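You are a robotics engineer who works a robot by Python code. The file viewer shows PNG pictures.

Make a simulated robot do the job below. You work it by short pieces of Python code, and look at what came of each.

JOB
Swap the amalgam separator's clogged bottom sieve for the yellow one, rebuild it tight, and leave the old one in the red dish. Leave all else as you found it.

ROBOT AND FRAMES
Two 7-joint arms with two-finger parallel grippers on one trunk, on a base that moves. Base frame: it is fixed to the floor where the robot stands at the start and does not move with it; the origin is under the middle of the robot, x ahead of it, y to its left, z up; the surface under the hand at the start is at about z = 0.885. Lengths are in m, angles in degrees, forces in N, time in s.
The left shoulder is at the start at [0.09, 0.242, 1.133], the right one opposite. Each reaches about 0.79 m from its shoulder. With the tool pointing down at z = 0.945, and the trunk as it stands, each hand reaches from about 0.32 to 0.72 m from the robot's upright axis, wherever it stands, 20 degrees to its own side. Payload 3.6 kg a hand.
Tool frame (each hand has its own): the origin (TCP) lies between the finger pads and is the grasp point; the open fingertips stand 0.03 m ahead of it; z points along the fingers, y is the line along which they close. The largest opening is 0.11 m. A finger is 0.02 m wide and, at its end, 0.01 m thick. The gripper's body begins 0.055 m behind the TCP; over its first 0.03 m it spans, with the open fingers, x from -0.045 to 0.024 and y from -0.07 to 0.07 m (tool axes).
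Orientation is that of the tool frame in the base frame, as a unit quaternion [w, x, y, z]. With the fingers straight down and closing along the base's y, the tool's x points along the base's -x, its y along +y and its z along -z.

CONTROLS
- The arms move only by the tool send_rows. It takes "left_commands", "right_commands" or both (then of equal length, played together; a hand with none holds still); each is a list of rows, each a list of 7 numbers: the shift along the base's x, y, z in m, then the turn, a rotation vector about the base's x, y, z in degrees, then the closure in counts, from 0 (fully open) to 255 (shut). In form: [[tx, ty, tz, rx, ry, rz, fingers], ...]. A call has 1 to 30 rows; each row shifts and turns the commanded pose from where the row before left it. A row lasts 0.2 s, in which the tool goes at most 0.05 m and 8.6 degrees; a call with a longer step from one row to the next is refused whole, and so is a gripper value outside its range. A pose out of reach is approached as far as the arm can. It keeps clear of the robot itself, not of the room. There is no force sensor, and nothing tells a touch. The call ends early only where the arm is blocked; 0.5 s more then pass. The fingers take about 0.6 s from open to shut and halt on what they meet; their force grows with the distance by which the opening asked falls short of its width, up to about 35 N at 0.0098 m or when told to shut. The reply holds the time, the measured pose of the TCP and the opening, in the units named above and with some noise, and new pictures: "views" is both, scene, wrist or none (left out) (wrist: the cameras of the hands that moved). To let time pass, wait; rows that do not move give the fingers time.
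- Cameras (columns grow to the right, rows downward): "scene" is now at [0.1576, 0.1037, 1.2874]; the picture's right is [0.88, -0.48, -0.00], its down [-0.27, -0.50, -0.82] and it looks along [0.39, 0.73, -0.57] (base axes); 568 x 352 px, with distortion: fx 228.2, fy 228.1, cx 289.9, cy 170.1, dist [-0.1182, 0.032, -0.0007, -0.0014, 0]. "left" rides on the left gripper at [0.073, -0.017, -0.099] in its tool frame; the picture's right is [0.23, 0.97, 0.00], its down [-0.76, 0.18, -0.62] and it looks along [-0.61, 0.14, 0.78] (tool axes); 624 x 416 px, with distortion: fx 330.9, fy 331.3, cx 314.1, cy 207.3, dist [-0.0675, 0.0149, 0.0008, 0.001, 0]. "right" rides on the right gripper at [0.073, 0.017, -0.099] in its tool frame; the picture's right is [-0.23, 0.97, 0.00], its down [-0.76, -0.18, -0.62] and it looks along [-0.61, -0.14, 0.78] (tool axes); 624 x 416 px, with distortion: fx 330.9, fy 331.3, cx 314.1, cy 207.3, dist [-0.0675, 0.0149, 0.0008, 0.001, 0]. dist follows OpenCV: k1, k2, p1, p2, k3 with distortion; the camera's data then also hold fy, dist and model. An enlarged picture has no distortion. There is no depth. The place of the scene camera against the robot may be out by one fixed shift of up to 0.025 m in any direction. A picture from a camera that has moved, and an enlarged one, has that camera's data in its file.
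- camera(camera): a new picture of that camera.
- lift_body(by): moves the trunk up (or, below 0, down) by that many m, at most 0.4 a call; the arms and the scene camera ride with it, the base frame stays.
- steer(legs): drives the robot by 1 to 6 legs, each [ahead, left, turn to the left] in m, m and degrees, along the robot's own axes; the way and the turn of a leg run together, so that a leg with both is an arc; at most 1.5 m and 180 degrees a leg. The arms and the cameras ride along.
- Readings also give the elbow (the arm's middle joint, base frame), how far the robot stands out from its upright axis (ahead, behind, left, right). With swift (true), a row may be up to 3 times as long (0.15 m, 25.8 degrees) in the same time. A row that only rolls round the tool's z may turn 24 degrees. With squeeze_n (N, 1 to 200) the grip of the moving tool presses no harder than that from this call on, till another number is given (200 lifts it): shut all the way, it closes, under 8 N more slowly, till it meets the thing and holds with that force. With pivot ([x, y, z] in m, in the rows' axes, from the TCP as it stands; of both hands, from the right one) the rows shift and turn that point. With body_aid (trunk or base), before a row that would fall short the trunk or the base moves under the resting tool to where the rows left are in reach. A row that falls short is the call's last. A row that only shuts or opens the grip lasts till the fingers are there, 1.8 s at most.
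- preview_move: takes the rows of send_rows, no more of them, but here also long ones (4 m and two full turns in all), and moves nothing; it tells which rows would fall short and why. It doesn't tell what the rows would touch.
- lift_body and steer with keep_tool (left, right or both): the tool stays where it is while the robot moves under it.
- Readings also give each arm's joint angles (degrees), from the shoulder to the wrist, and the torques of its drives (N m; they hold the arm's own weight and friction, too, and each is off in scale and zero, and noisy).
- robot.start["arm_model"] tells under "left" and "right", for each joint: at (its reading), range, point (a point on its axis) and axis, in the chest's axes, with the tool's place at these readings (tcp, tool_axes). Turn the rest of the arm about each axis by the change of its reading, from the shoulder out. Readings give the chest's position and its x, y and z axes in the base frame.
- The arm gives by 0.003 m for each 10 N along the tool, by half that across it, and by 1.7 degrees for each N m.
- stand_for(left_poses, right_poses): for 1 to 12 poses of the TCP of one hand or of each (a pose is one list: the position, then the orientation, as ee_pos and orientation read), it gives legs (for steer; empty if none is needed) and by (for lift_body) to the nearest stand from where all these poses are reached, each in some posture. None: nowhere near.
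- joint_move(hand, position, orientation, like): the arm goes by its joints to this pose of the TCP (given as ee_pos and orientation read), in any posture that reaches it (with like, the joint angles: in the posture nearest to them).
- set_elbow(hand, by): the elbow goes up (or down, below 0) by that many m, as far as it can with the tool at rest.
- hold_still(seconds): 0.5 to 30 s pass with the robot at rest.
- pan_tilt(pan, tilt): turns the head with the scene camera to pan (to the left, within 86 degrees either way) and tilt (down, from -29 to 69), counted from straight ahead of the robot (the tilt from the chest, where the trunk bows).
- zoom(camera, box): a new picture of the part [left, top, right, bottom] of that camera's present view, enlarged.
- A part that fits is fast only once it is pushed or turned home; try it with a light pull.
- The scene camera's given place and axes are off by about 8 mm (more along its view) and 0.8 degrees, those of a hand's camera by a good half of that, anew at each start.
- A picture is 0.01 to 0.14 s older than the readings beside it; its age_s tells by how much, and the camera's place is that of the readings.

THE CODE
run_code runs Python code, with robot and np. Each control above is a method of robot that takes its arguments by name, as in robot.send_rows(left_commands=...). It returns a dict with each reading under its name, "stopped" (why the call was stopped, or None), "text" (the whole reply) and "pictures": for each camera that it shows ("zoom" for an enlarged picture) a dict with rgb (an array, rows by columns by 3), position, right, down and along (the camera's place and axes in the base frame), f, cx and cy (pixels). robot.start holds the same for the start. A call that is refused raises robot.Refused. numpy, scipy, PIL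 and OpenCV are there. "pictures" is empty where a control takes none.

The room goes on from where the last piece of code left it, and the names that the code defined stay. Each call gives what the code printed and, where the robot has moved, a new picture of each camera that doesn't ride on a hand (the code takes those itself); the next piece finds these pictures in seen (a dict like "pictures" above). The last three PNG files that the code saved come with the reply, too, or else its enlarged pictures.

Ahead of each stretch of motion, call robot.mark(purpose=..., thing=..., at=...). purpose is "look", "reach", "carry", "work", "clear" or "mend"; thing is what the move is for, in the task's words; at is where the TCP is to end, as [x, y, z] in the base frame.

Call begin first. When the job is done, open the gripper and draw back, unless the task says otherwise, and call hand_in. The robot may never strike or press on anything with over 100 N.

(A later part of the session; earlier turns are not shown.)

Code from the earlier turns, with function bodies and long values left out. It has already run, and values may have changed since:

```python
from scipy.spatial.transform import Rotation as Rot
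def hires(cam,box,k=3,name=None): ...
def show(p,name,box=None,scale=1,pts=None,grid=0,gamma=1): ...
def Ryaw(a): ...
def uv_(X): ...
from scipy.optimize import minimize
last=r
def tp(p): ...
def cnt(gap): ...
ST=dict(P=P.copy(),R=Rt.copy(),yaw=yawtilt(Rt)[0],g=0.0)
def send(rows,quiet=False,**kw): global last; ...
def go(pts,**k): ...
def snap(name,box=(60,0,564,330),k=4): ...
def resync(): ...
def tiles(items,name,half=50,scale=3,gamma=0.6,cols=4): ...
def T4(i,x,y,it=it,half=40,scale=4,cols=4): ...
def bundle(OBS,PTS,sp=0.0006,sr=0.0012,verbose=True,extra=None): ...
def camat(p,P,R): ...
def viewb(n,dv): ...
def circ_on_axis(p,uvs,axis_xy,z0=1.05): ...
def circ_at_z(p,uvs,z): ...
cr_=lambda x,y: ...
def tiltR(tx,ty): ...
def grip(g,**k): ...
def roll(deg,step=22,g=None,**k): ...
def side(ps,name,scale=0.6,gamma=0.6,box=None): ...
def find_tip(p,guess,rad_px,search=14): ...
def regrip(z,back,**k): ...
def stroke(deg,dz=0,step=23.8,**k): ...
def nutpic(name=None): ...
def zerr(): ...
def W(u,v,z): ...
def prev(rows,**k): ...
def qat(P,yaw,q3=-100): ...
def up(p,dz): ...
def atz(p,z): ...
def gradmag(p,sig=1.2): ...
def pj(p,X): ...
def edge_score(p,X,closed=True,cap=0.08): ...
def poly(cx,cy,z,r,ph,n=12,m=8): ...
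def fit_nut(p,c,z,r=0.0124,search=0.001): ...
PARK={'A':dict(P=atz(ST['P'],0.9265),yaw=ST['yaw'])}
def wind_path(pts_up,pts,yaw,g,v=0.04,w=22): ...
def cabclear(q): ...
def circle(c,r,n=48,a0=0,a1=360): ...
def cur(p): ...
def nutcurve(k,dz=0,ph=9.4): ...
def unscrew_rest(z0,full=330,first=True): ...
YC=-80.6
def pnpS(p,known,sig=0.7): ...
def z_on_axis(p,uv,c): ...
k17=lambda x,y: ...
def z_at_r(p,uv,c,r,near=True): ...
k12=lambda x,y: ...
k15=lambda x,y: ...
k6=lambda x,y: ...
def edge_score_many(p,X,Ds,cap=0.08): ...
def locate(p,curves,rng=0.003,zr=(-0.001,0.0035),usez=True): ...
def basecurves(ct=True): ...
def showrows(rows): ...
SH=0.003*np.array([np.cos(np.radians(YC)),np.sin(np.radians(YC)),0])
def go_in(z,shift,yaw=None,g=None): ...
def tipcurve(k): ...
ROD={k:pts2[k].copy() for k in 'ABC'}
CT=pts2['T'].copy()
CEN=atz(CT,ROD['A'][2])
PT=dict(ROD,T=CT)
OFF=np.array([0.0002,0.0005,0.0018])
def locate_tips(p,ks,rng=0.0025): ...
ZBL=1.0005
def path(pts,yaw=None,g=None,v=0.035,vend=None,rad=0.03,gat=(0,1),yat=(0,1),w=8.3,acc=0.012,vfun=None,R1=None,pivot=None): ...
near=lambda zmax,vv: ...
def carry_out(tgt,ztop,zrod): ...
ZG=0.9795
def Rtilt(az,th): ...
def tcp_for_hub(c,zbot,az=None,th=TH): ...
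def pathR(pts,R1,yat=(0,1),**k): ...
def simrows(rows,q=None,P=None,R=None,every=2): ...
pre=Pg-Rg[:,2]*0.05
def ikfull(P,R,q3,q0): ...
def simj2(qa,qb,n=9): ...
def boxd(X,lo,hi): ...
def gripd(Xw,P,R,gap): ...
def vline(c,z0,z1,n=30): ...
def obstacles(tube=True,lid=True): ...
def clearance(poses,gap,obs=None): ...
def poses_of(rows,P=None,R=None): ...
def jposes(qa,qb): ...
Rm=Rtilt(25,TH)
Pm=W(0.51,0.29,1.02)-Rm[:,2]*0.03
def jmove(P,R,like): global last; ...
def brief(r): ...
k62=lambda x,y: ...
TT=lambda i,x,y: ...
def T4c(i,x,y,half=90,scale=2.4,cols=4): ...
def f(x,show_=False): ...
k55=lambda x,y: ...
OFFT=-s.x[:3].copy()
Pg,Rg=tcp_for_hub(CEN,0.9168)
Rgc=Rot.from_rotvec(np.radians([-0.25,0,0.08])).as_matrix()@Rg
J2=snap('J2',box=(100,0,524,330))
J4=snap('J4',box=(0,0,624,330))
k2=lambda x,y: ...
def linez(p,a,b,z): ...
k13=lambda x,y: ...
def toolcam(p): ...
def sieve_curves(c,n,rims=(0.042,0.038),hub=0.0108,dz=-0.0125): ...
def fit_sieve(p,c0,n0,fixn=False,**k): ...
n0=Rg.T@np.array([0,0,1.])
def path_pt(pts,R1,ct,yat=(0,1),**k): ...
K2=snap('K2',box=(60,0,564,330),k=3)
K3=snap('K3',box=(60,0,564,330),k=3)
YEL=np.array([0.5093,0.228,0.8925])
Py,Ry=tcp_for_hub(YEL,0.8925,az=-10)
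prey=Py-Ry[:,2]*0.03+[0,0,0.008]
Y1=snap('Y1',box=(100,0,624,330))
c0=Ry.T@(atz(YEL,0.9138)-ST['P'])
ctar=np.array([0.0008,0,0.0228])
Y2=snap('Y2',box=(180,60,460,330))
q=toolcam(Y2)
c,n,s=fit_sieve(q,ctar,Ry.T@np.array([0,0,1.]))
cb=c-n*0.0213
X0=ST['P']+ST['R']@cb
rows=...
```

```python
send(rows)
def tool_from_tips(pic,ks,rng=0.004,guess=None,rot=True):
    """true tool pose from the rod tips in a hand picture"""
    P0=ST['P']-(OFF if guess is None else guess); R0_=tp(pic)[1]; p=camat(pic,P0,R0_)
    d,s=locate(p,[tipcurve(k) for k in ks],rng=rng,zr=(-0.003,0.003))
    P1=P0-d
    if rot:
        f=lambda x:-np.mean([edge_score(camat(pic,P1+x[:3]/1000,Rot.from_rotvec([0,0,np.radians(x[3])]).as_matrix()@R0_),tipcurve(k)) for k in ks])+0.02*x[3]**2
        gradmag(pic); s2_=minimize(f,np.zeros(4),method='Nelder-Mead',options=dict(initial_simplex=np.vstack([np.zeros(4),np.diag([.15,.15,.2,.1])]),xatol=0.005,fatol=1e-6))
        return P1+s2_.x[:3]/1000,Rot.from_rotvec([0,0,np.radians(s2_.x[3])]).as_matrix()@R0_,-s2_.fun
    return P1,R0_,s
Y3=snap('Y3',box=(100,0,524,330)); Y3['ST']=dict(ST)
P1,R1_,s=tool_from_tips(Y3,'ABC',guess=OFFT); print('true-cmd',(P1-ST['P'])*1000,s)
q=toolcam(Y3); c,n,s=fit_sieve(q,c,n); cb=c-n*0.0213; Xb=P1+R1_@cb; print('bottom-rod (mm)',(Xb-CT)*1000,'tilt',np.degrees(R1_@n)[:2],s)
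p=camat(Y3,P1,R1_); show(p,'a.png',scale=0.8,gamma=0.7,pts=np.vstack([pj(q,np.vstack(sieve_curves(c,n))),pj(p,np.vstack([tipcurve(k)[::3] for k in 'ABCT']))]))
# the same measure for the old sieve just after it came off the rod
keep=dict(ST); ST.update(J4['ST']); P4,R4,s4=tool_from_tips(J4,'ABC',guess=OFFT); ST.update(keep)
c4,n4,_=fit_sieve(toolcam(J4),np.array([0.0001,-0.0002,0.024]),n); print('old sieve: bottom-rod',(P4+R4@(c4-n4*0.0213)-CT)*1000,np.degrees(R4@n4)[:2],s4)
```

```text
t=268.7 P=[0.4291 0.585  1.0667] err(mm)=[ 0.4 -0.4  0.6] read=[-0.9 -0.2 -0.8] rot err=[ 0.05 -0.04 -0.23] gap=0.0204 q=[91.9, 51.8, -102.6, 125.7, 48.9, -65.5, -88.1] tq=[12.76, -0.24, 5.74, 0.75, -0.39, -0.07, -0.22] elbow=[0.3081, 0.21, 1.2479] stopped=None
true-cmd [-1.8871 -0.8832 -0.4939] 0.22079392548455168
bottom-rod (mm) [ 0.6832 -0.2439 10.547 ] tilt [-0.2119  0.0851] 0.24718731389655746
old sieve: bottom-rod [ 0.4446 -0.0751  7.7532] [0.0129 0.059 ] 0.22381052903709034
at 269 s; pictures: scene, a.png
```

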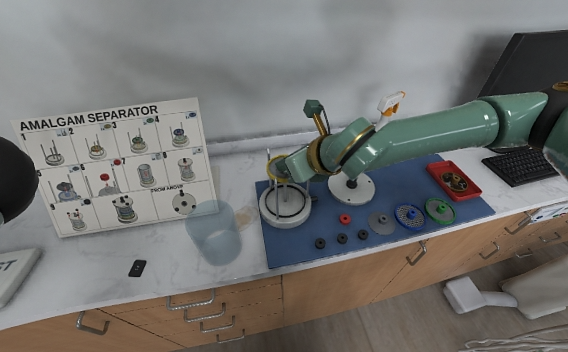

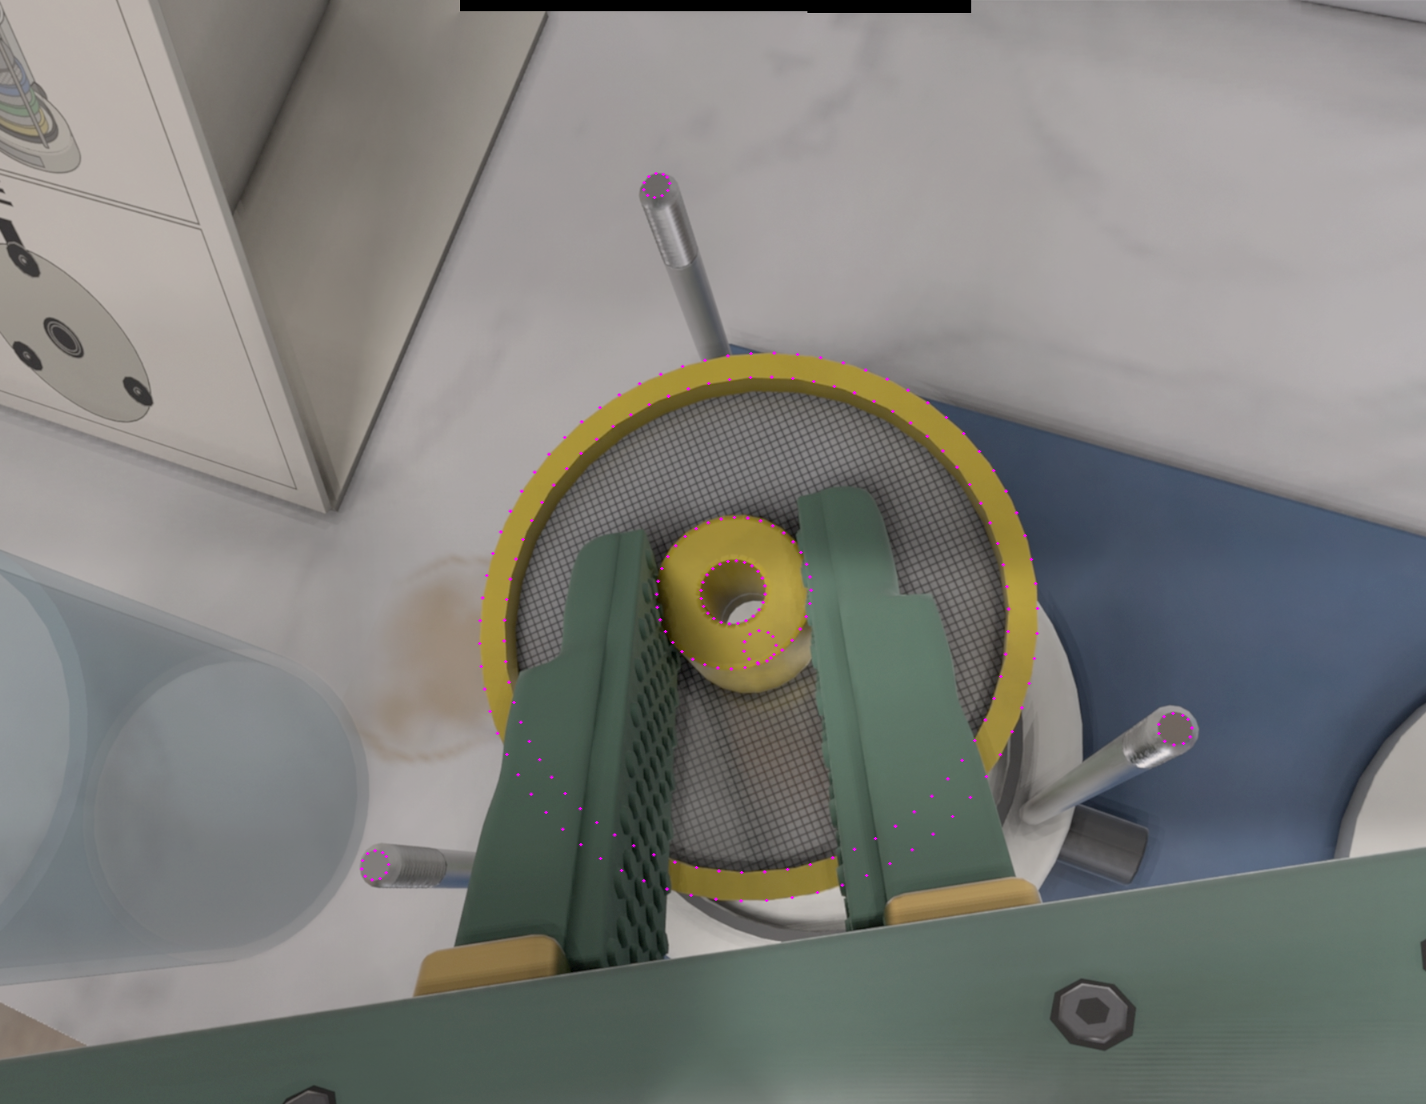

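```python
zseat=ST['P'][2]-(Xb[2]-0.9168)
P_=ST['P']+[-0.0005,0.0002,0]
send(pathR([up(P_,-0.005),up(P_,-0.022)],ST['R'],v=0.006,acc=0.004)); print(zerr())
Y4=snap('Y4',box=(100,0,524,330)); q=toolcam(Y4); c5,n5,s=fit_sieve(q,c,n); print((c5-c)*1000,np.degrees(n5-n))
show(q,'a.png',scale=0.6,gamma=0.7)
```

```text
t=270.0 P=[0.4275 0.5859 1.044 ] err(mm)=[-0.6  0.3 -0.1] read=[-0.6 -0.3 -0.7] rot err=[ 0.07 -0.   -0.26] gap=0.0204 q=[88.6, 51.2, -103.2, 124.5, 44.4, -64.4, -86.9] tq=[12.46, -0.72, 5.83, 1.17, -0.48, -0.12, -0.2] elbow=[0.3048, 0.2133, 1.2365] stopped=None
-0.4070881221056588
[-0.083  -0.0086  0.2207] [0.0023 0.0039 0.0027]
at 270 s; pictures: scene, a.png
```

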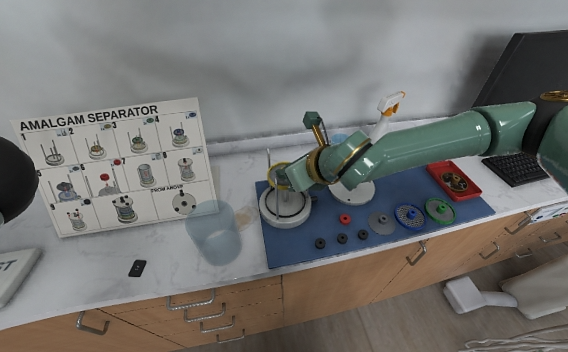

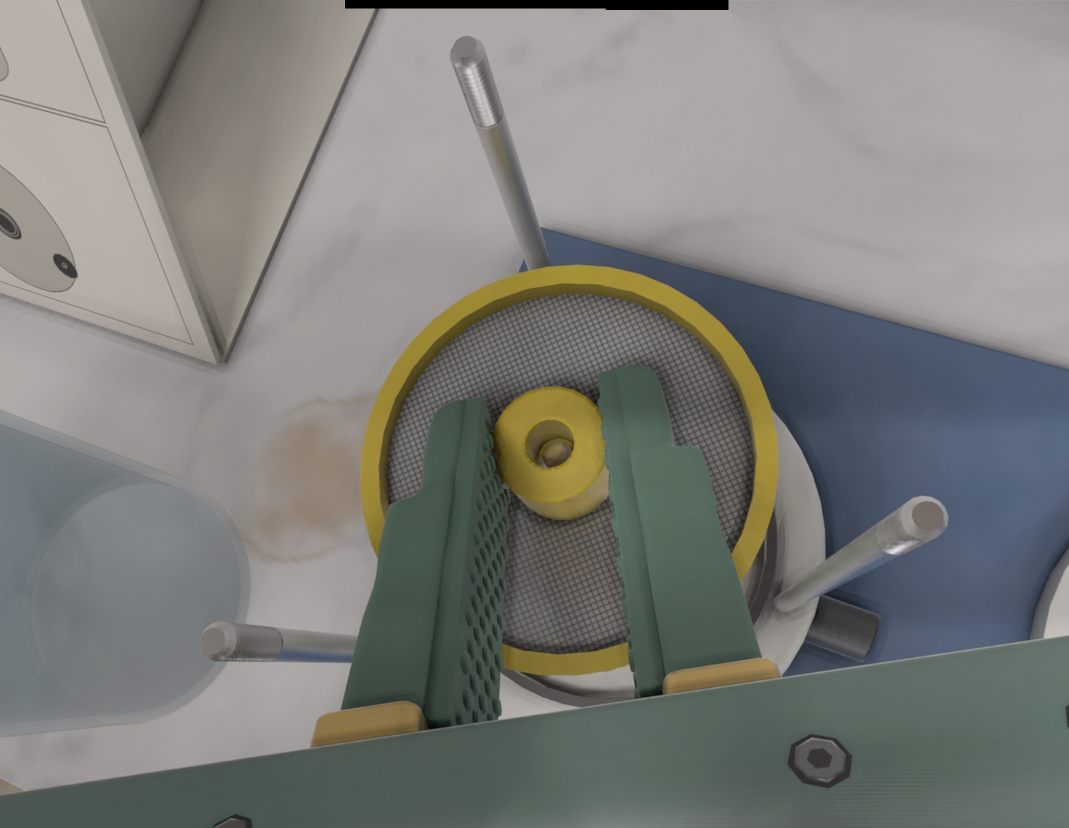

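```python
send(pathR([atz(ST['P'],zseat-0.0012)+[0.0,0.0004,0]],ST['R'],v=0.016,acc=0.008,vend=0.002)); print(zerr())
Y5=snap('Y5',box=(100,0,524,330))
grip(cnt(0.036))
Y6=snap('Y6',box=(100,0,524,330)); Y6['ST']=dict(ST)
side([Y5,Y6],'a.png',scale=0.55,gamma=0.7)
# compare with the old sieve on its seat: hub top against the rod tip, in the tool frame
for nm,pic,cg in (('old',J2,np.array([0.0001,0.0005,0.024])),('yellow',Y6,np.array([0.001,0,0.0225]))):
    q=toolcam(pic); c5,n5,s=fit_sieve(q,cg,n0,fixn=True); a_=np.cross(n0,[0,1,0.]); b_=np.cross(n0,a_); t=np.linspace(0,2*np.pi,32,endpoint=False)
    ring=lambda h,dx,dy:c5+n0*h+a_*dx+b_*dy+0.00275*(np.outer(np.cos(t),a_)+np.outer(np.sin(t),b_))
    best=max((edge_score(q,ring(h,dx,dy)),h,dx,dy) for h in np.arange(0.078,0.086,0.0003) for dx in np.arange(-.0008,.00081,.0002) for dy in np.arange(-.0008,.00081,.0002)); print(nm,c5,s,np.round(best,4))
```

```text
t=272.1 P=[0.4279 0.5859 0.9515] err(mm)=[-0.2 -0.1  0.1] read=[-0.3  1.   0.1] rot err=[ 0.01  0.06 -0.27] gap=0.0204 q=[77.4, 47.6, -106.4, 115.9, 26.8, -58.2, -81.7] tq=[12.07, 0.45, 5.44, 2.15, -0.51, -0.18, -0.17] elbow=[0.3022, 0.229, 1.1862] stopped=None
0.1188970206673634
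t=272.7 P=[0.4269 0.5841 0.9504] err(mm)=[-1.2 -1.9 -1. ] read=[-1.3 -0.9 -0.6] rot err=[-0.07 -0.04 -0.17] gap=0.0362 q=[77.3, 47.7, -106.4, 116.0, 26.7, -58.2, -81.7] tq=[13.07, 0.34, 5.43, 2.0, -0.35, -0.16, -0.19] elbow=[0.3034, 0.228, 1.1861] stopped=None
old [ 0.0006 -0.0014  0.0237] 0.20595669406278075 [ 0.1435  0.0834 -0.0008 -0.0004]
yellow [ 0.0012 -0.0007  0.0232] 0.21267369764393362 [ 0.1401  0.0825  0.0004 -0.0006]
at 273 s; pictures: scene, a.png
```

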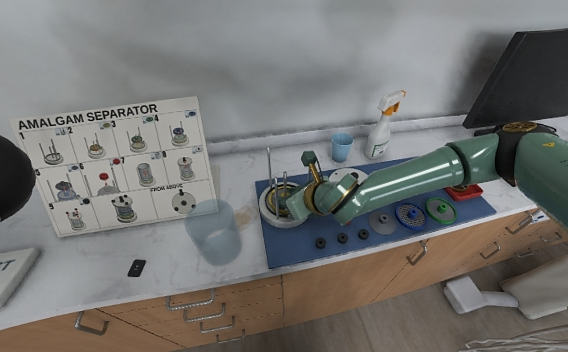

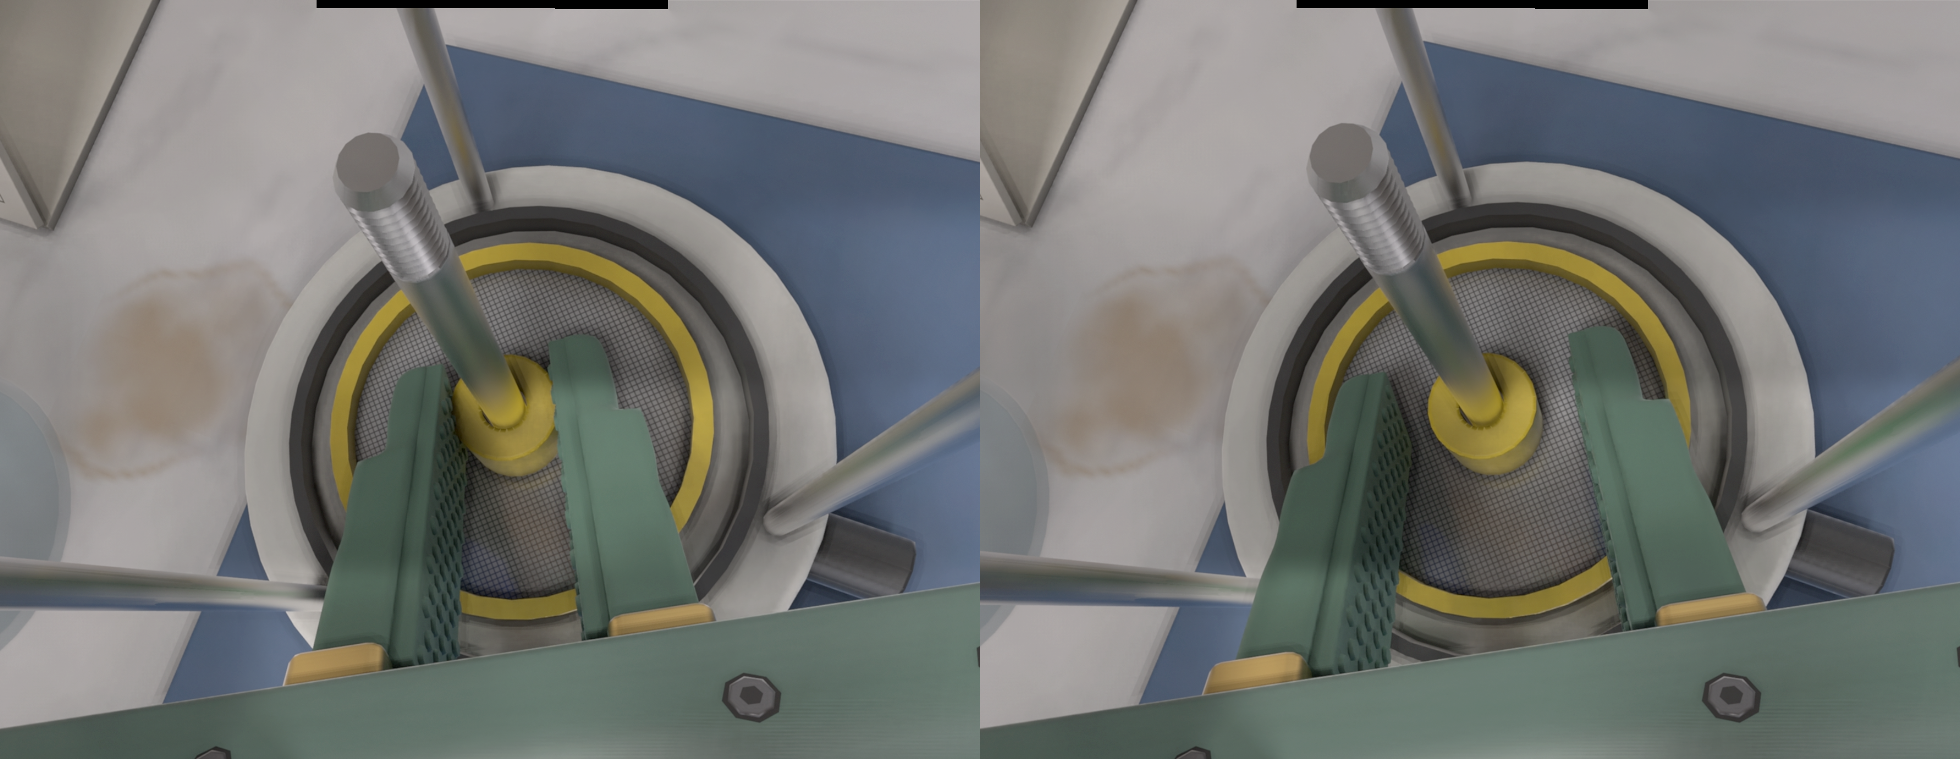

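```python
robot.mark(purpose='clear',thing='yellow sieve',at=list(pre))
rows=pathR([pre+OFFT,W(0.452,0.45,1.01),Pm],Rm,v=0.04,rad=0.04,yat=(0.4,1),vend=0.012); print(clearance(poses_of(rows),0.036)); prev(rows); send(rows)
Pgr=atz(PARK['green']['P'],0.985)
qa=np.array(last['right_joint angles']); qb2,cst=ikfull(Pgr,Ryaw(YC),-110,[106,95,-108,104,-124,100,-103]); print(np.round(qb2)); simj2(qa,qb2,9); print(clearance(jposes(qa,qb2),0.036))
```

```text
{'A': (0.0134, 'finger', 0), 'B': (0.0118, 'finger', 3), 'C': (0.0496, 'finger', 0), 'T': (0.0134, 'finger', 1), 'bottle': (0.1506, 'finger', 19), 'cup': (0.1627, 'finger', 17), 'base': (0.0348, 'finger', 0), 'tube': (0.0855, 'body', 0), 'lid': (0.0794, 'finger', 14)}
10 every row is in reach
t=275.1 P=[0.4349 0.358  1.0398] err(mm)=[-0.7 -0.9  0.5] read=[-1.2 -0.6  0.2] rot err=[0.11 0.34 0.01] gap=0.0362 q=[85.8, 91.0, -103.5, 132.0, 40.5, -45.9, -103.4] tq=[5.68, 0.37, 5.17, 1.2, -0.35, 0.04, -0.18] elbow=[0.1493, 0.068, 1.253] stopped=None
[  99.   93. -110.  101. -120.   89.  -98.]
  0.00 tip [0.508 0.289 1.021] wrist [0.346 0.244 1.162] elbow [0.158 0.044 1.253] cam [0.457 0.254 1.178] z [ 0.735  0.208 -0.645]
  0.12 tip [0.54  0.306 1.063] wrist [0.36  0.228 1.162] elbow [0.157 0.043 1.253] cam [0.46  0.254 1.203] z [ 0.822  0.352 -0.449]
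  0.25 tip [0.547 0.325 1.092] wrist [0.372 0.212 1.162] elbow [0.155 0.043 1.253] cam [0.456 0.259 1.219] z [ 0.796  0.514 -0.32 ]
  0.38 tip [0.534 0.34  1.096] wrist [0.383 0.195 1.163] elbow [0.154 0.043 1.254] cam [0.449 0.264 1.221] z [ 0.688  0.658 -0.305]
  0.50 tip [0.512 0.339 1.075] wrist [0.393 0.177 1.165] elbow [0.153 0.042 1.254] cam [0.44  0.267 1.21 ] z [ 0.542  0.734 -0.409]
  0.62 tip [0.488 0.313 1.036] wrist [0.402 0.159 1.167] elbow [0.151 0.042 1.254] cam [0.435 0.263 1.189] z [ 0.391  0.703 -0.594]
  0.75 tip [0.465 0.261 0.994] wrist [0.409 0.139 1.169] elbow [0.15  0.042 1.254] cam [0.433 0.248 1.16 ] z [ 0.253  0.55  -0.796]
  0.88 tip [0.443 0.186 0.964] wrist [0.415 0.12  1.172] elbow [0.149 0.042 1.254] cam [0.435 0.221 1.129] z [ 0.127  0.298 -0.946]
  1.00 tip [0.42  0.1   0.955] wrist [0.42  0.1   1.175] elbow [0.148 0.041 1.254] cam [0.44  0.182 1.102] z [ 0. -0. -1.]
{'A': (0.1853, 'finger', 11), 'B': (0.102, 'finger', 10), 'C': (0.1979, 'finger', 9), 'T': (0.1693, 'finger', 11), 'bottle': (0.13, 'finger', 4), 'cup': (0.1555, 'finger', 3), 'base': (0.1662, 'finger', 0), 'tube': (0.2927, 'finger', 11), 'lid': (0.0908, 'finger', 0)}
at 275 s; pictures: scene
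```

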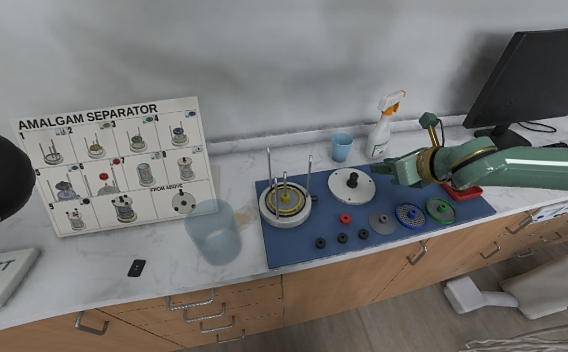

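```python
Pgr=atz(PARK['green']['P'],1.0); qb2,cst=ikfull(Pgr,Ryaw(YC),-110,qb2)
robot.mark(purpose='reach',thing='green sieve by its hub',at=list(atz(Pgr,0.9325)))
r=jmove(Pgr,Ryaw(YC),qb2); ST['yaw']=YC; brief(r)
nup=np.array([0,0,-1.])
def see_sieve(hubtop,name=None,box=(140,0,500,300),**k):
    pic=snap(name or 'tmp',box=box); q=toolcam(pic); Rt=tp(pic)[1]
    c,n,s=fit_sieve(q,Rt.T@(hubtop-ST['P']),Rt.T@np.array([0,0,1.]),**k); return pic,q,c,n,s,Rt
def sieve_curves(c,n,rims=(0.042,0.038),hub=0.0108,dz=-0.0125,hole=0.0045):
    n=n/np.linalg.norm(n); a=np.cross(n,[0,1,0.]); a/=np.linalg.norm(a); b=np.cross(n,a); t=np.linspace(0,2*np.pi,72,endpoint=False)
    ring=lambda r,h,m=1:c+n*h+r*(np.outer(np.cos(t[::m]),a)+np.outer(np.sin(t[::m]),b))
    return [ring(hub,0,2),ring(hole,0,3)]+[ring(r,dz) for r in rims]
pic,q,c,n,s,Rt=see_sieve(atz(PARK['green']['P']-SH,0.9138),fixn=True); print(c,s,ST['P']+Rt@c,PARK['green']['P']-SH)
show(q,'a.png',scale=0.7,gamma=0.7,pts=pj(q,np.vstack(sieve_curves(c,n))))
```

```text
t=278.7 P=[0.3975 0.165  0.9978] err(mm)=[-0.8 -1.5 -2.2] read=[-0.8 -0.2 -0.1] rot err=[-0.1  -0.24 -0.15] gap=0.0362 q=[84.5, 94.2, -93.2, 102.8, -119.5, 91.0, -98.7] tq=[5.51, 1.36, 5.92, -0.01, 0.2, -0.02, -0.22] elbow=[0.135, 0.061, 1.2617] stopped=None
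[0.0021 0.0003 0.0855] 0.2661681411755725 [0.3986 0.1685 0.9145] [0.3978 0.1695 0.9335]
at 279 s; pictures: scene, a.png
```

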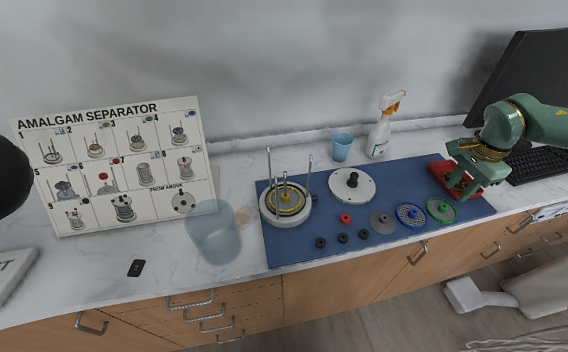

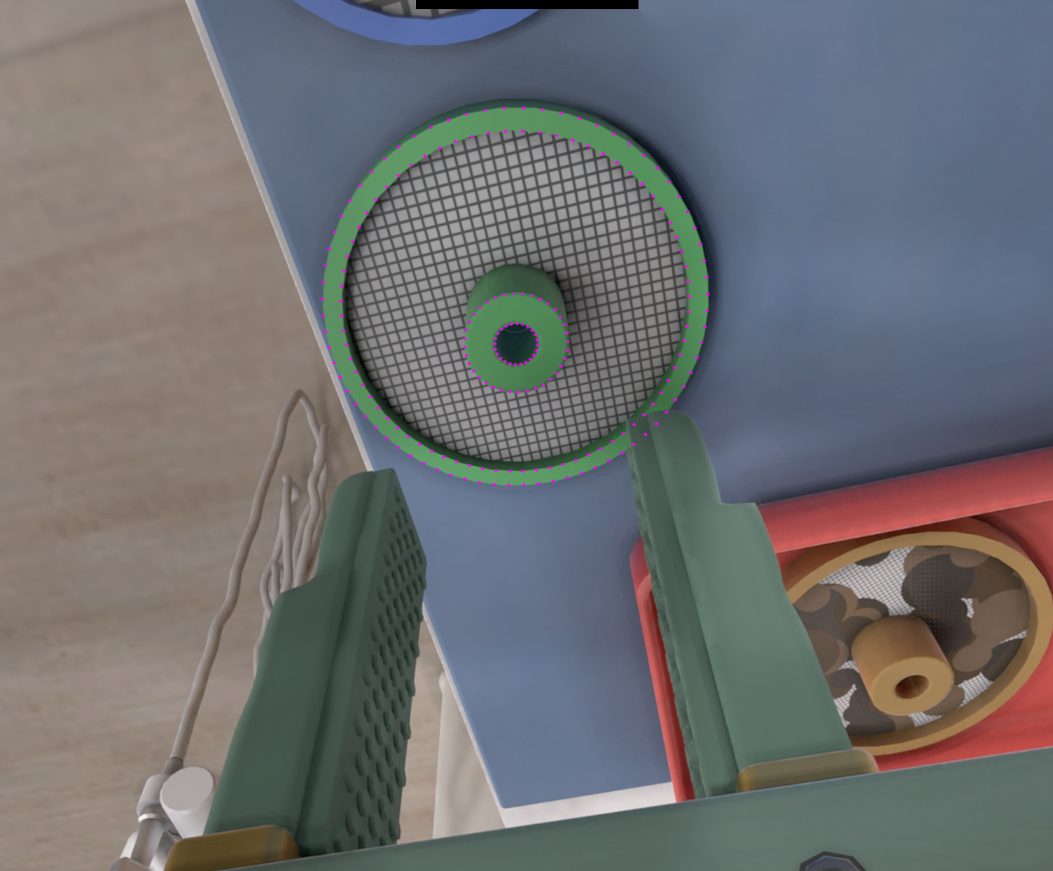

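```python
def pick_hub(c,Rt,ctar,**k):
    go([ST['P']+Rt@(c-ctar)],v=0.025,acc=0.01,g=cnt(0.034),quiet=True); grip(255,quiet=True)
    pic=snap('tmp',box=(170,20,450,290)); q=toolcam(pic); c,n,s=fit_sieve(q,ctar,nup,**k); print('in hand',c,np.degrees(n[:2]),s,'gap',last['right_finger_gap']); return c,n
def to_rod(c,n,h=0.0213,zb=1.031):
    cb=c-n*h; X0=ST['P']+ST['R']@cb; E=atz(CEN+OFF,1.078); via=atz(CEN+(X0-CEN)*min(1,0.125/np.linalg.norm((X0-CEN)[:2])),1.076)
    rows=path_pt([up(X0,0.06),via,E,atz(E,zb+OFF[2])],Ryaw(YC),cb,v=0.045,rad=0.022,vfun=near(1.07,0.018),vend=0.004); return rows
def check_over_rod(c,n,h=0.0213,ks='ABC',name='tmp',**k):
    pic=snap(name,box=(60,0,564,330)); P1,R1_,s1=tool_from_tips(pic,ks)
    q=toolcam(pic); c,n,s=fit_sieve(q,c,n,**k); cb=c-n*h; Xb=P1+R1_@cb
    print('true-cmd',((P1-ST['P'])*1000).round(2),round(s1,3),'bottom-rod (mm)',((Xb-CT)*1000).round(2),'tilt',np.degrees(R1_@n)[:2].round(2),round(s,3),'c',c)
    p=camat(pic,P1,R1_); show(p,'a.png',scale=0.65,gamma=0.7,pts=np.vstack([pj(q,np.vstack(sieve_curves(c,n,**{a:b for a,b in k.items() if a!='fixn'}))),pj(p,np.vstack([tipcurve(k_)[::3] for k_ in 'ABC']))]))
    print('rods in tool',[(R1_.T@(PT[k_]-P1)).round(4) for k_ in 'ABC'])
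    return c,n,Xb
OFF=np.array([0.0006,0.0005,0.0012])
c,n=pick_hub(c,Rt,np.array([0.0032,0,0.0185]))
robot.mark(purpose='carry',thing='green sieve onto the centre rod',at=list(atz(CEN+SH,ZG)))
rows=to_rod(c,n); prev(rows); send(rows)
c,n,Xb=check_over_rod(c,n)
```

```text
in hand [ 0.0024 -0.0002  0.0184] [-0.6529 -0.3519] 0.2297233092279231 gap 0.0204
17 every row is in reach
t=284.4 P=[0.4393 0.5946 1.0723] err(mm)=[-1.9  0.4  0.4] read=[-0.9  1.1  0.9] rot err=[-0.17  0.01 -0.14] gap=0.0204 q=[93.8, 30.2, -87.4, 87.6, -128.1, 112.5, -60.2] tq=[17.26, -0.34, 6.17, 0.18, 0.08, -0.08, -0.17] elbow=[0.3421, 0.3269, 1.2524] stopped=None
true-cmd [-2.06  0.89  0.04] 0.254 bottom-rod (mm) [-1.55  1.1  12.13] tilt [-0.44 -0.14] 0.225 c [ 0.0024 -0.0003  0.0187]
rods in tool [array([ 0.0303, -0.0499,  0.012 ]), array([-0.0577,  0.0015,  0.0123]), array([0.0309, 0.052 , 0.0121])]
at 284 s; pictures: scene, a.png
```

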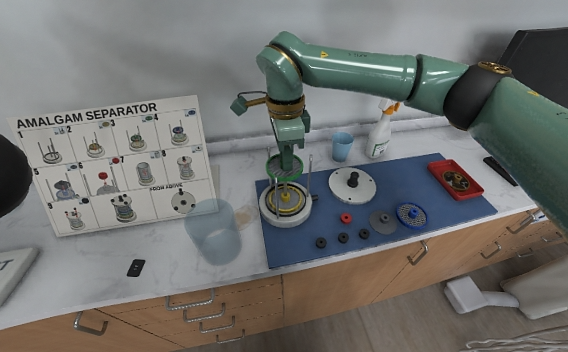

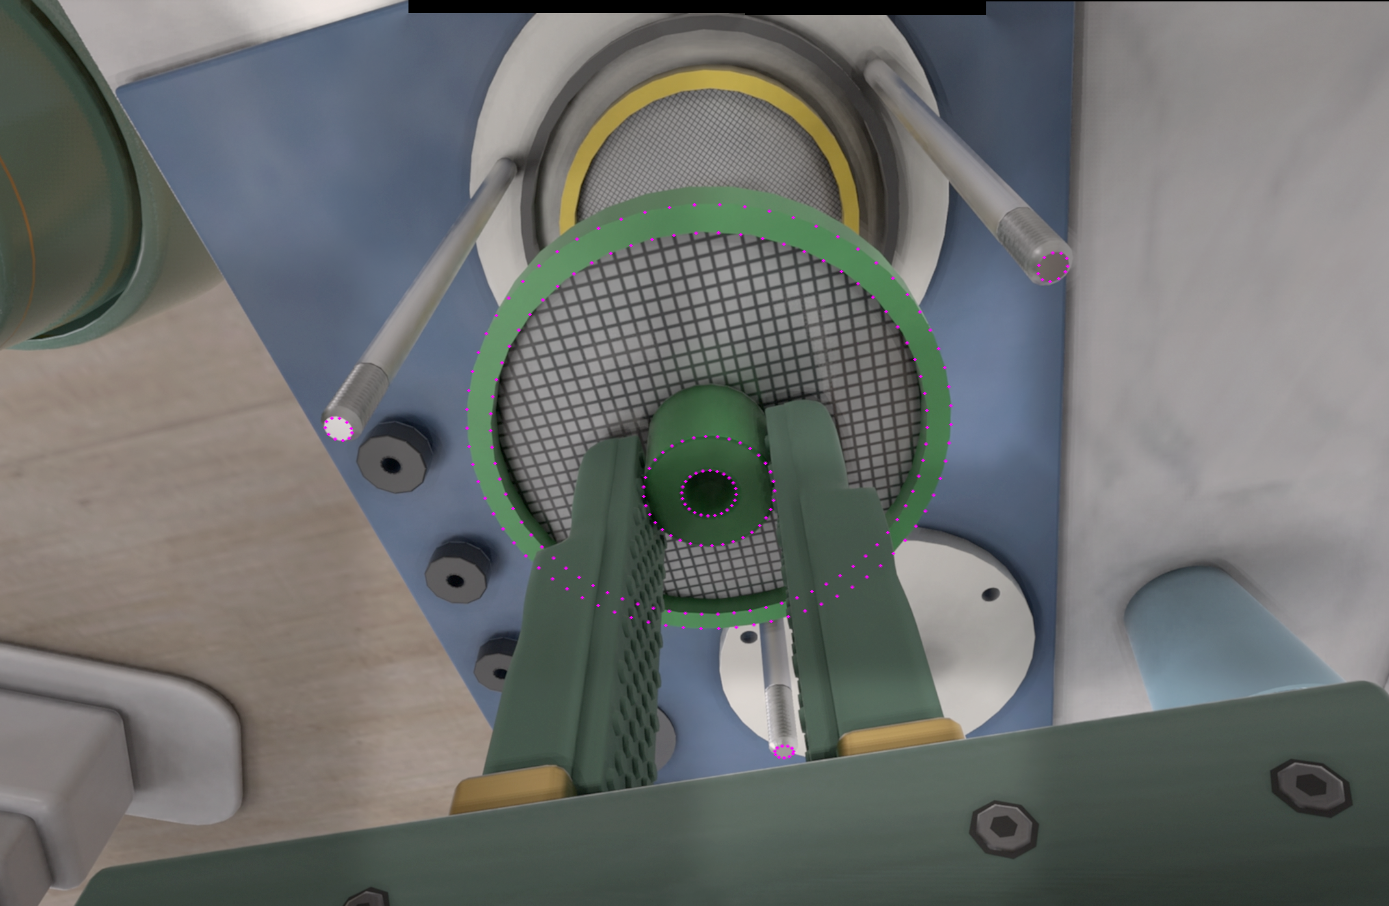

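```python
def thread_on(c,n,Xb,zs,press=0.0012,**k):
    zseat=ST['P'][2]-(Xb[2]-zs); P_=ST['P']+np.r_[(CT-Xb)[:2],0]; e0=zerr()
    go([up(P_,-0.004),up(P_,-(Xb[2]-CT[2])-0.008)],v=0.006,acc=0.004,quiet=True); e1=zerr()
    pic=snap('tmp',box=(170,20,450,290)); c5,n5,s=fit_sieve(toolcam(pic),c,n,**k); print('start: give',round(e1-e0,1),'slip',((c5-c)*1000).round(2),np.degrees(n5-n)[:2].round(2))
    if e1-e0>2.5 or np.linalg.norm(c5-c)>0.001: show(pic,'a.png',gamma=0.7); print('NOT ON'); return False
    go([atz(ST['P'],zseat-press)],v=0.016,acc=0.008,vend=0.002); print('seat give',round(zerr()-e0,1)); return True
if thread_on(c,n,Xb,0.9382):
    Ha=snap('tmp',box=(140,0,500,330)); robot.mark(purpose='clear',thing='green sieve',at=list(atz(ST['P'],1.11)))
    grip(cnt(0.036),quiet=True); Hb=snap('Gseat',box=(140,0,500,330)); side([Ha,Hb],'a.png',scale=0.55,gamma=0.7)
    S17=hires('scene',[245,120,335,235],6,'S17'); show(S17,'b.png',scale=1.4,gamma=0.7)
```

```text
start: give -0.1 slip [ 0.03  0.15 -0.01] [-0.02  0.33]
t=287.6 P=[0.443  0.5932 0.9773] err(mm)=[0.3 0.1 0.4] read=[-0.3  0.7  0.1] rot err=[-0.18  0.03 -0.25] gap=0.0204 q=[82.1, 29.2, -87.5, 84.3, -133.0, 103.0, -57.5] tq=[15.68, -1.05, 5.13, 0.65, 0.03, -0.16, -0.2] elbow=[0.3369, 0.3291, 1.1979] stopped=None
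seat give -0.4
at 288 s; pictures: scene, a.png, b.png
```

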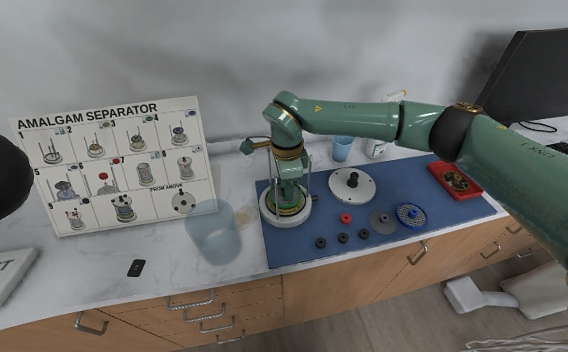

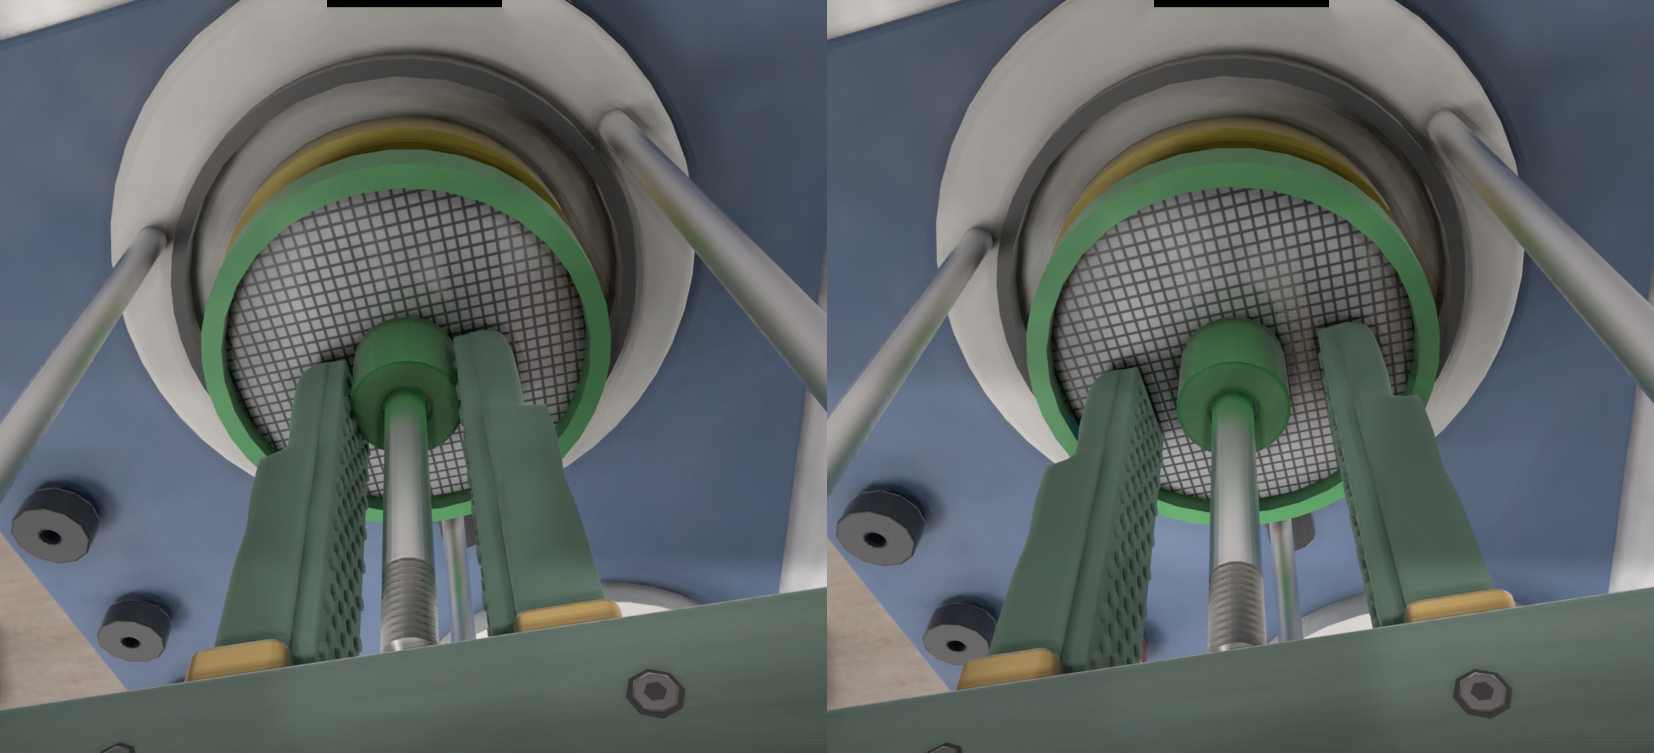

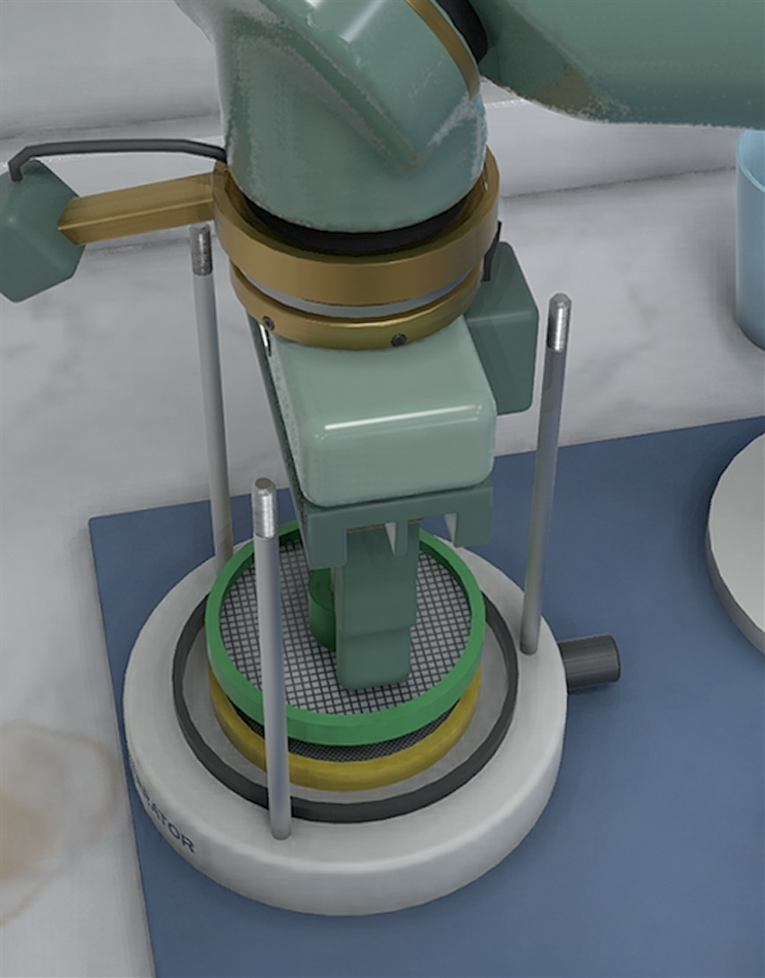

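```python
def out_to(tgt,ztop=1.108,**k):
    via=atz(CEN+(tgt-CEN)*min(1,0.10/np.linalg.norm((tgt-CEN)[:2])),ztop)
    return go([atz(ST['P'],ztop+0.003),via,up(tgt,0.035),tgt],rad=0.022,v=0.045,vfun=near(1.02,0.025),**k)
Pb=PARK['blue']['P']
robot.mark(purpose='reach',thing='blue sieve by its hub',at=list(atz(Pb,0.9325)))
out_to(atz(Pb,0.965))
pic,q,c,n,s,Rt=see_sieve(atz(Pb-SH,0.9143),fixn=True); print(c,s,ST['P']+Rt@c)
show(q,'b.png',scale=0.5,gamma=0.7,pts=pj(q,np.vstack(sieve_curves(c,n))))
if s>0.2:
    c,n=pick_hub(c,Rt,np.array([0.0032,0,0.0185]))
    robot.mark(purpose='carry',thing='blue sieve onto the centre rod',at=list(atz(CEN+SH,ZBL)))
    OFF=np.array([0.002,-0.0006,0.0002])
    rows=to_rod(c,n); prev(rows); send(rows)
    c,n,Xb=check_over_rod(c,n)
```

```text
t=292.0 P=[0.3873 0.2607 0.965 ] err(mm)=[-0.6 -0.5 -0. ] read=[-0.   0.6  0.1] rot err=[-0.21  0.1  -0.11] gap=0.0359 q=[78.3, 85.2, -91.9, 111.9, -123.9, 87.2, -78.2] tq=[7.09, 2.13, 5.26, 0.2, 0.2, -0.07, -0.23] elbow=[0.1787, 0.0826, 1.2413] stopped=None
[0.0012 0.0001 0.0512] 0.24915507476008392 [0.3877 0.2621 0.9138]
in hand [ 0.0029 -0.0002  0.0179] [-0.5307 -0.3401] 0.22605329145407543 gap 0.0208
15 every row is in reach
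t=296.9 P=[0.4439 0.5935 1.069 ] err(mm)=[ 1.3  0.8 -1.3] read=[-0.2  1.3  0.7] rot err=[ 0.06  0.24 -0.12] gap=0.0208 q=[93.1, 30.3, -86.7, 87.0, -128.5, 112.7, -60.9] tq=[17.05, -1.17, 6.03, 0.24, 0.06, -0.07, -0.16] elbow=[0.3438, 0.3241, 1.2502] stopped=None
true-cmd [-0.7   0.7  -0.71] 0.251 bottom-rod (mm) [ 1.04 -0.12 10.34] tilt [-0.04 -0.  ] 0.223 c [ 0.0029 -0.0003  0.0182]
rods in tool [array([ 0.0323, -0.0524,  0.01  ]), array([-0.0556, -0.0009,  0.0097]), array([0.033 , 0.0495, 0.0097])]
at 297 s; pictures: scene, b.png, a.png
```

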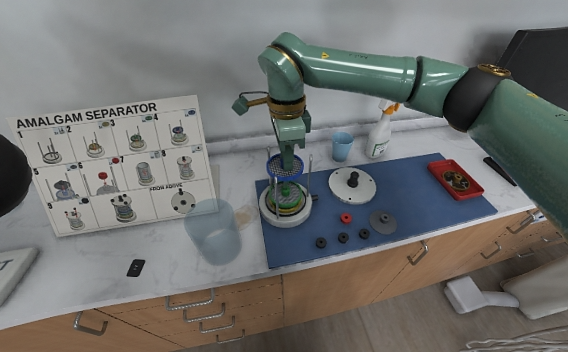

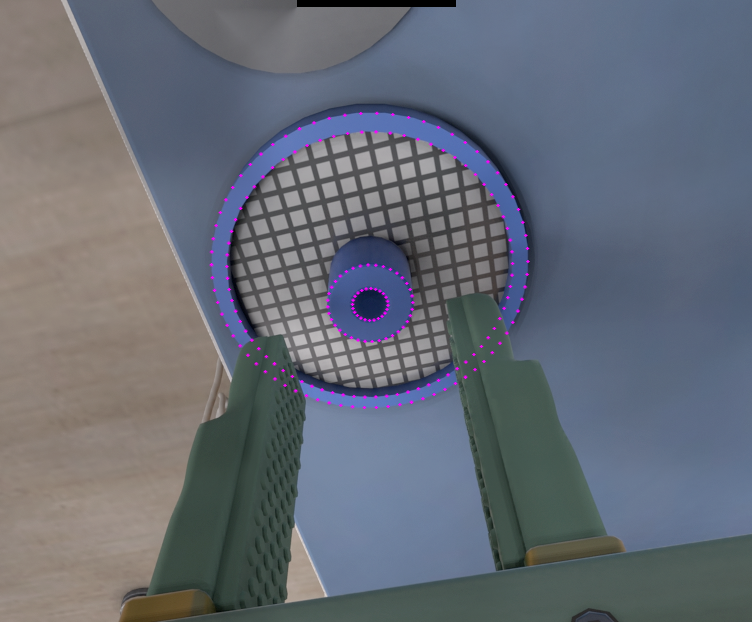

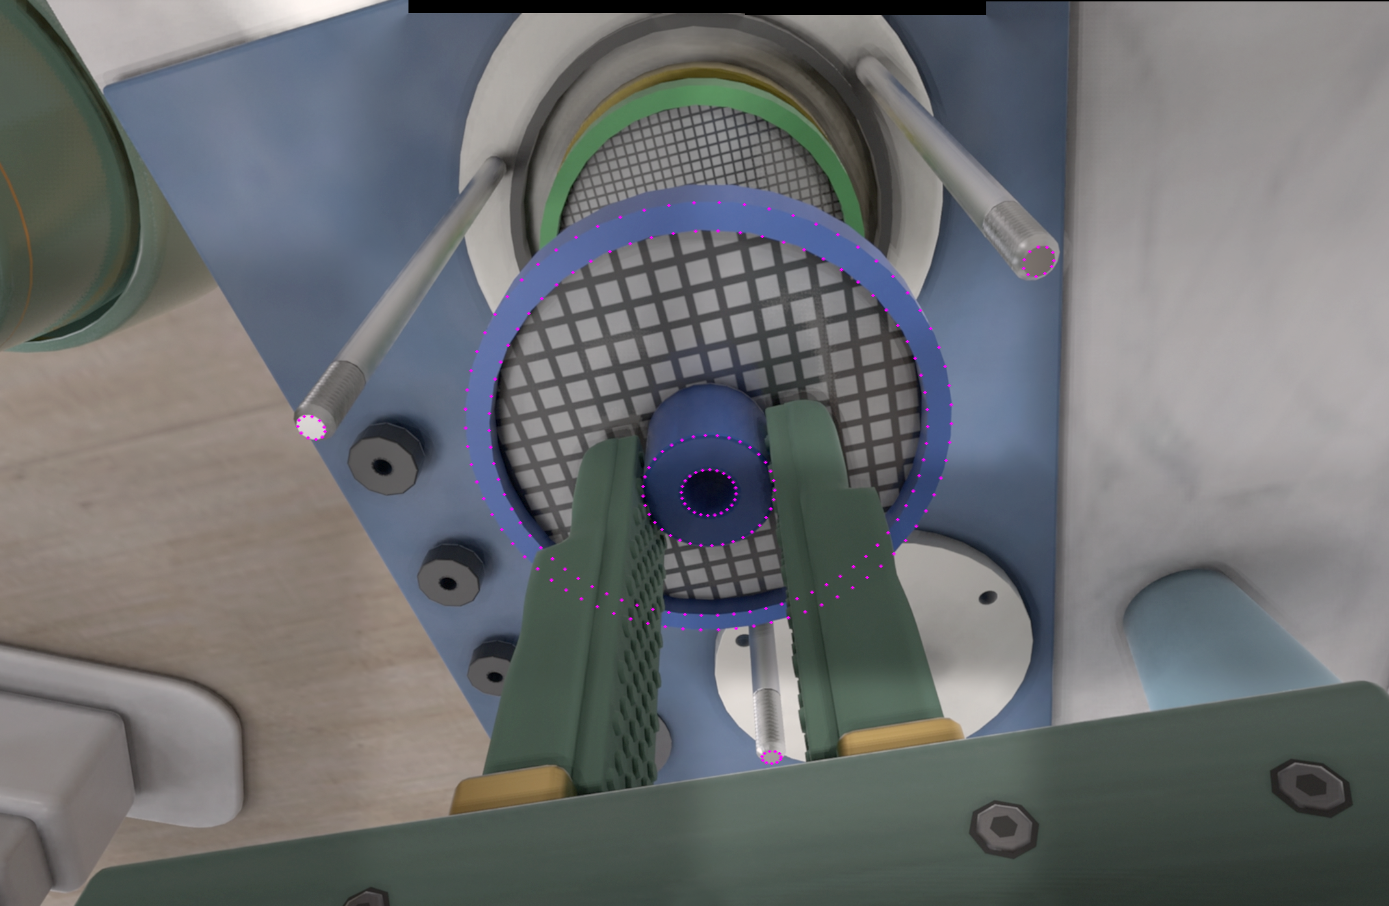

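```python
if thread_on(c,n,Xb,0.9598):
    robot.mark(purpose='clear',thing='blue sieve',at=list(atz(ST['P'],1.11)))
    grip(cnt(0.036),quiet=True); Hb=snap('Bseat',box=(140,0,500,330)); show(Hb,'a.png',scale=0.55,gamma=0.7)
    Pb=PARK['baffle']['P']
    robot.mark(purpose='reach',thing='grey baffle by its hub',at=list(atz(Pb,0.937)))
    out_to(atz(Pb,0.967))
    BK=dict(rims=(0.036,),dz=-0.0205)
    pic,q,c,n,s,Rt=see_sieve(atz(Pb,0.915),fixn=True,**BK); print(c,s,ST['P']+Rt@c)
    show(q,'b.png',scale=0.7,gamma=0.7,pts=pj(q,np.vstack(sieve_curves(c,n,**BK))))
    S17=hires('scene',[245,130,335,235],6,'S17'); show(S17,'c.png',scale=1.4,gamma=0.7)
```

```text
start: give 0.7 slip [0.02 0.08 0.  ] [-0.1   0.13]
t=299.4 P=[0.4406 0.594  0.9978] err(mm)=[-0.9  1.1 -1. ] read=[-1.3  1.1  0.7] rot err=[-0.04  0.02 -0.13] gap=0.0208 q=[83.8, 29.9, -86.2, 85.9, -133.0, 106.0, -58.4] tq=[16.25, -0.85, 5.29, 0.56, 0.26, 0.04, -0.24] elbow=[0.3368, 0.3267, 1.2067] stopped=None
seat give 0.1
t=303.3 P=[0.3724 0.3496 0.9678] err(mm)=[-1.  -0.3  0.8] read=[-1.  -1.2  1.2] rot err=[ 0.01  0.27 -0.06] gap=0.0359 q=[75.3, 74.8, -87.9, 118.3, -130.3, 92.9, -63.8] tq=[8.65, 2.06, 5.22, 0.82, 0.05, -0.08, -0.17] elbow=[0.2231, 0.1112, 1.2244] stopped=None
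[-0.0011  0.0015  0.0515] 0.23692587958769984 [0.3748 0.3491 0.9155]
at 303 s; pictures: scene, a.png, b.png, c.png
```

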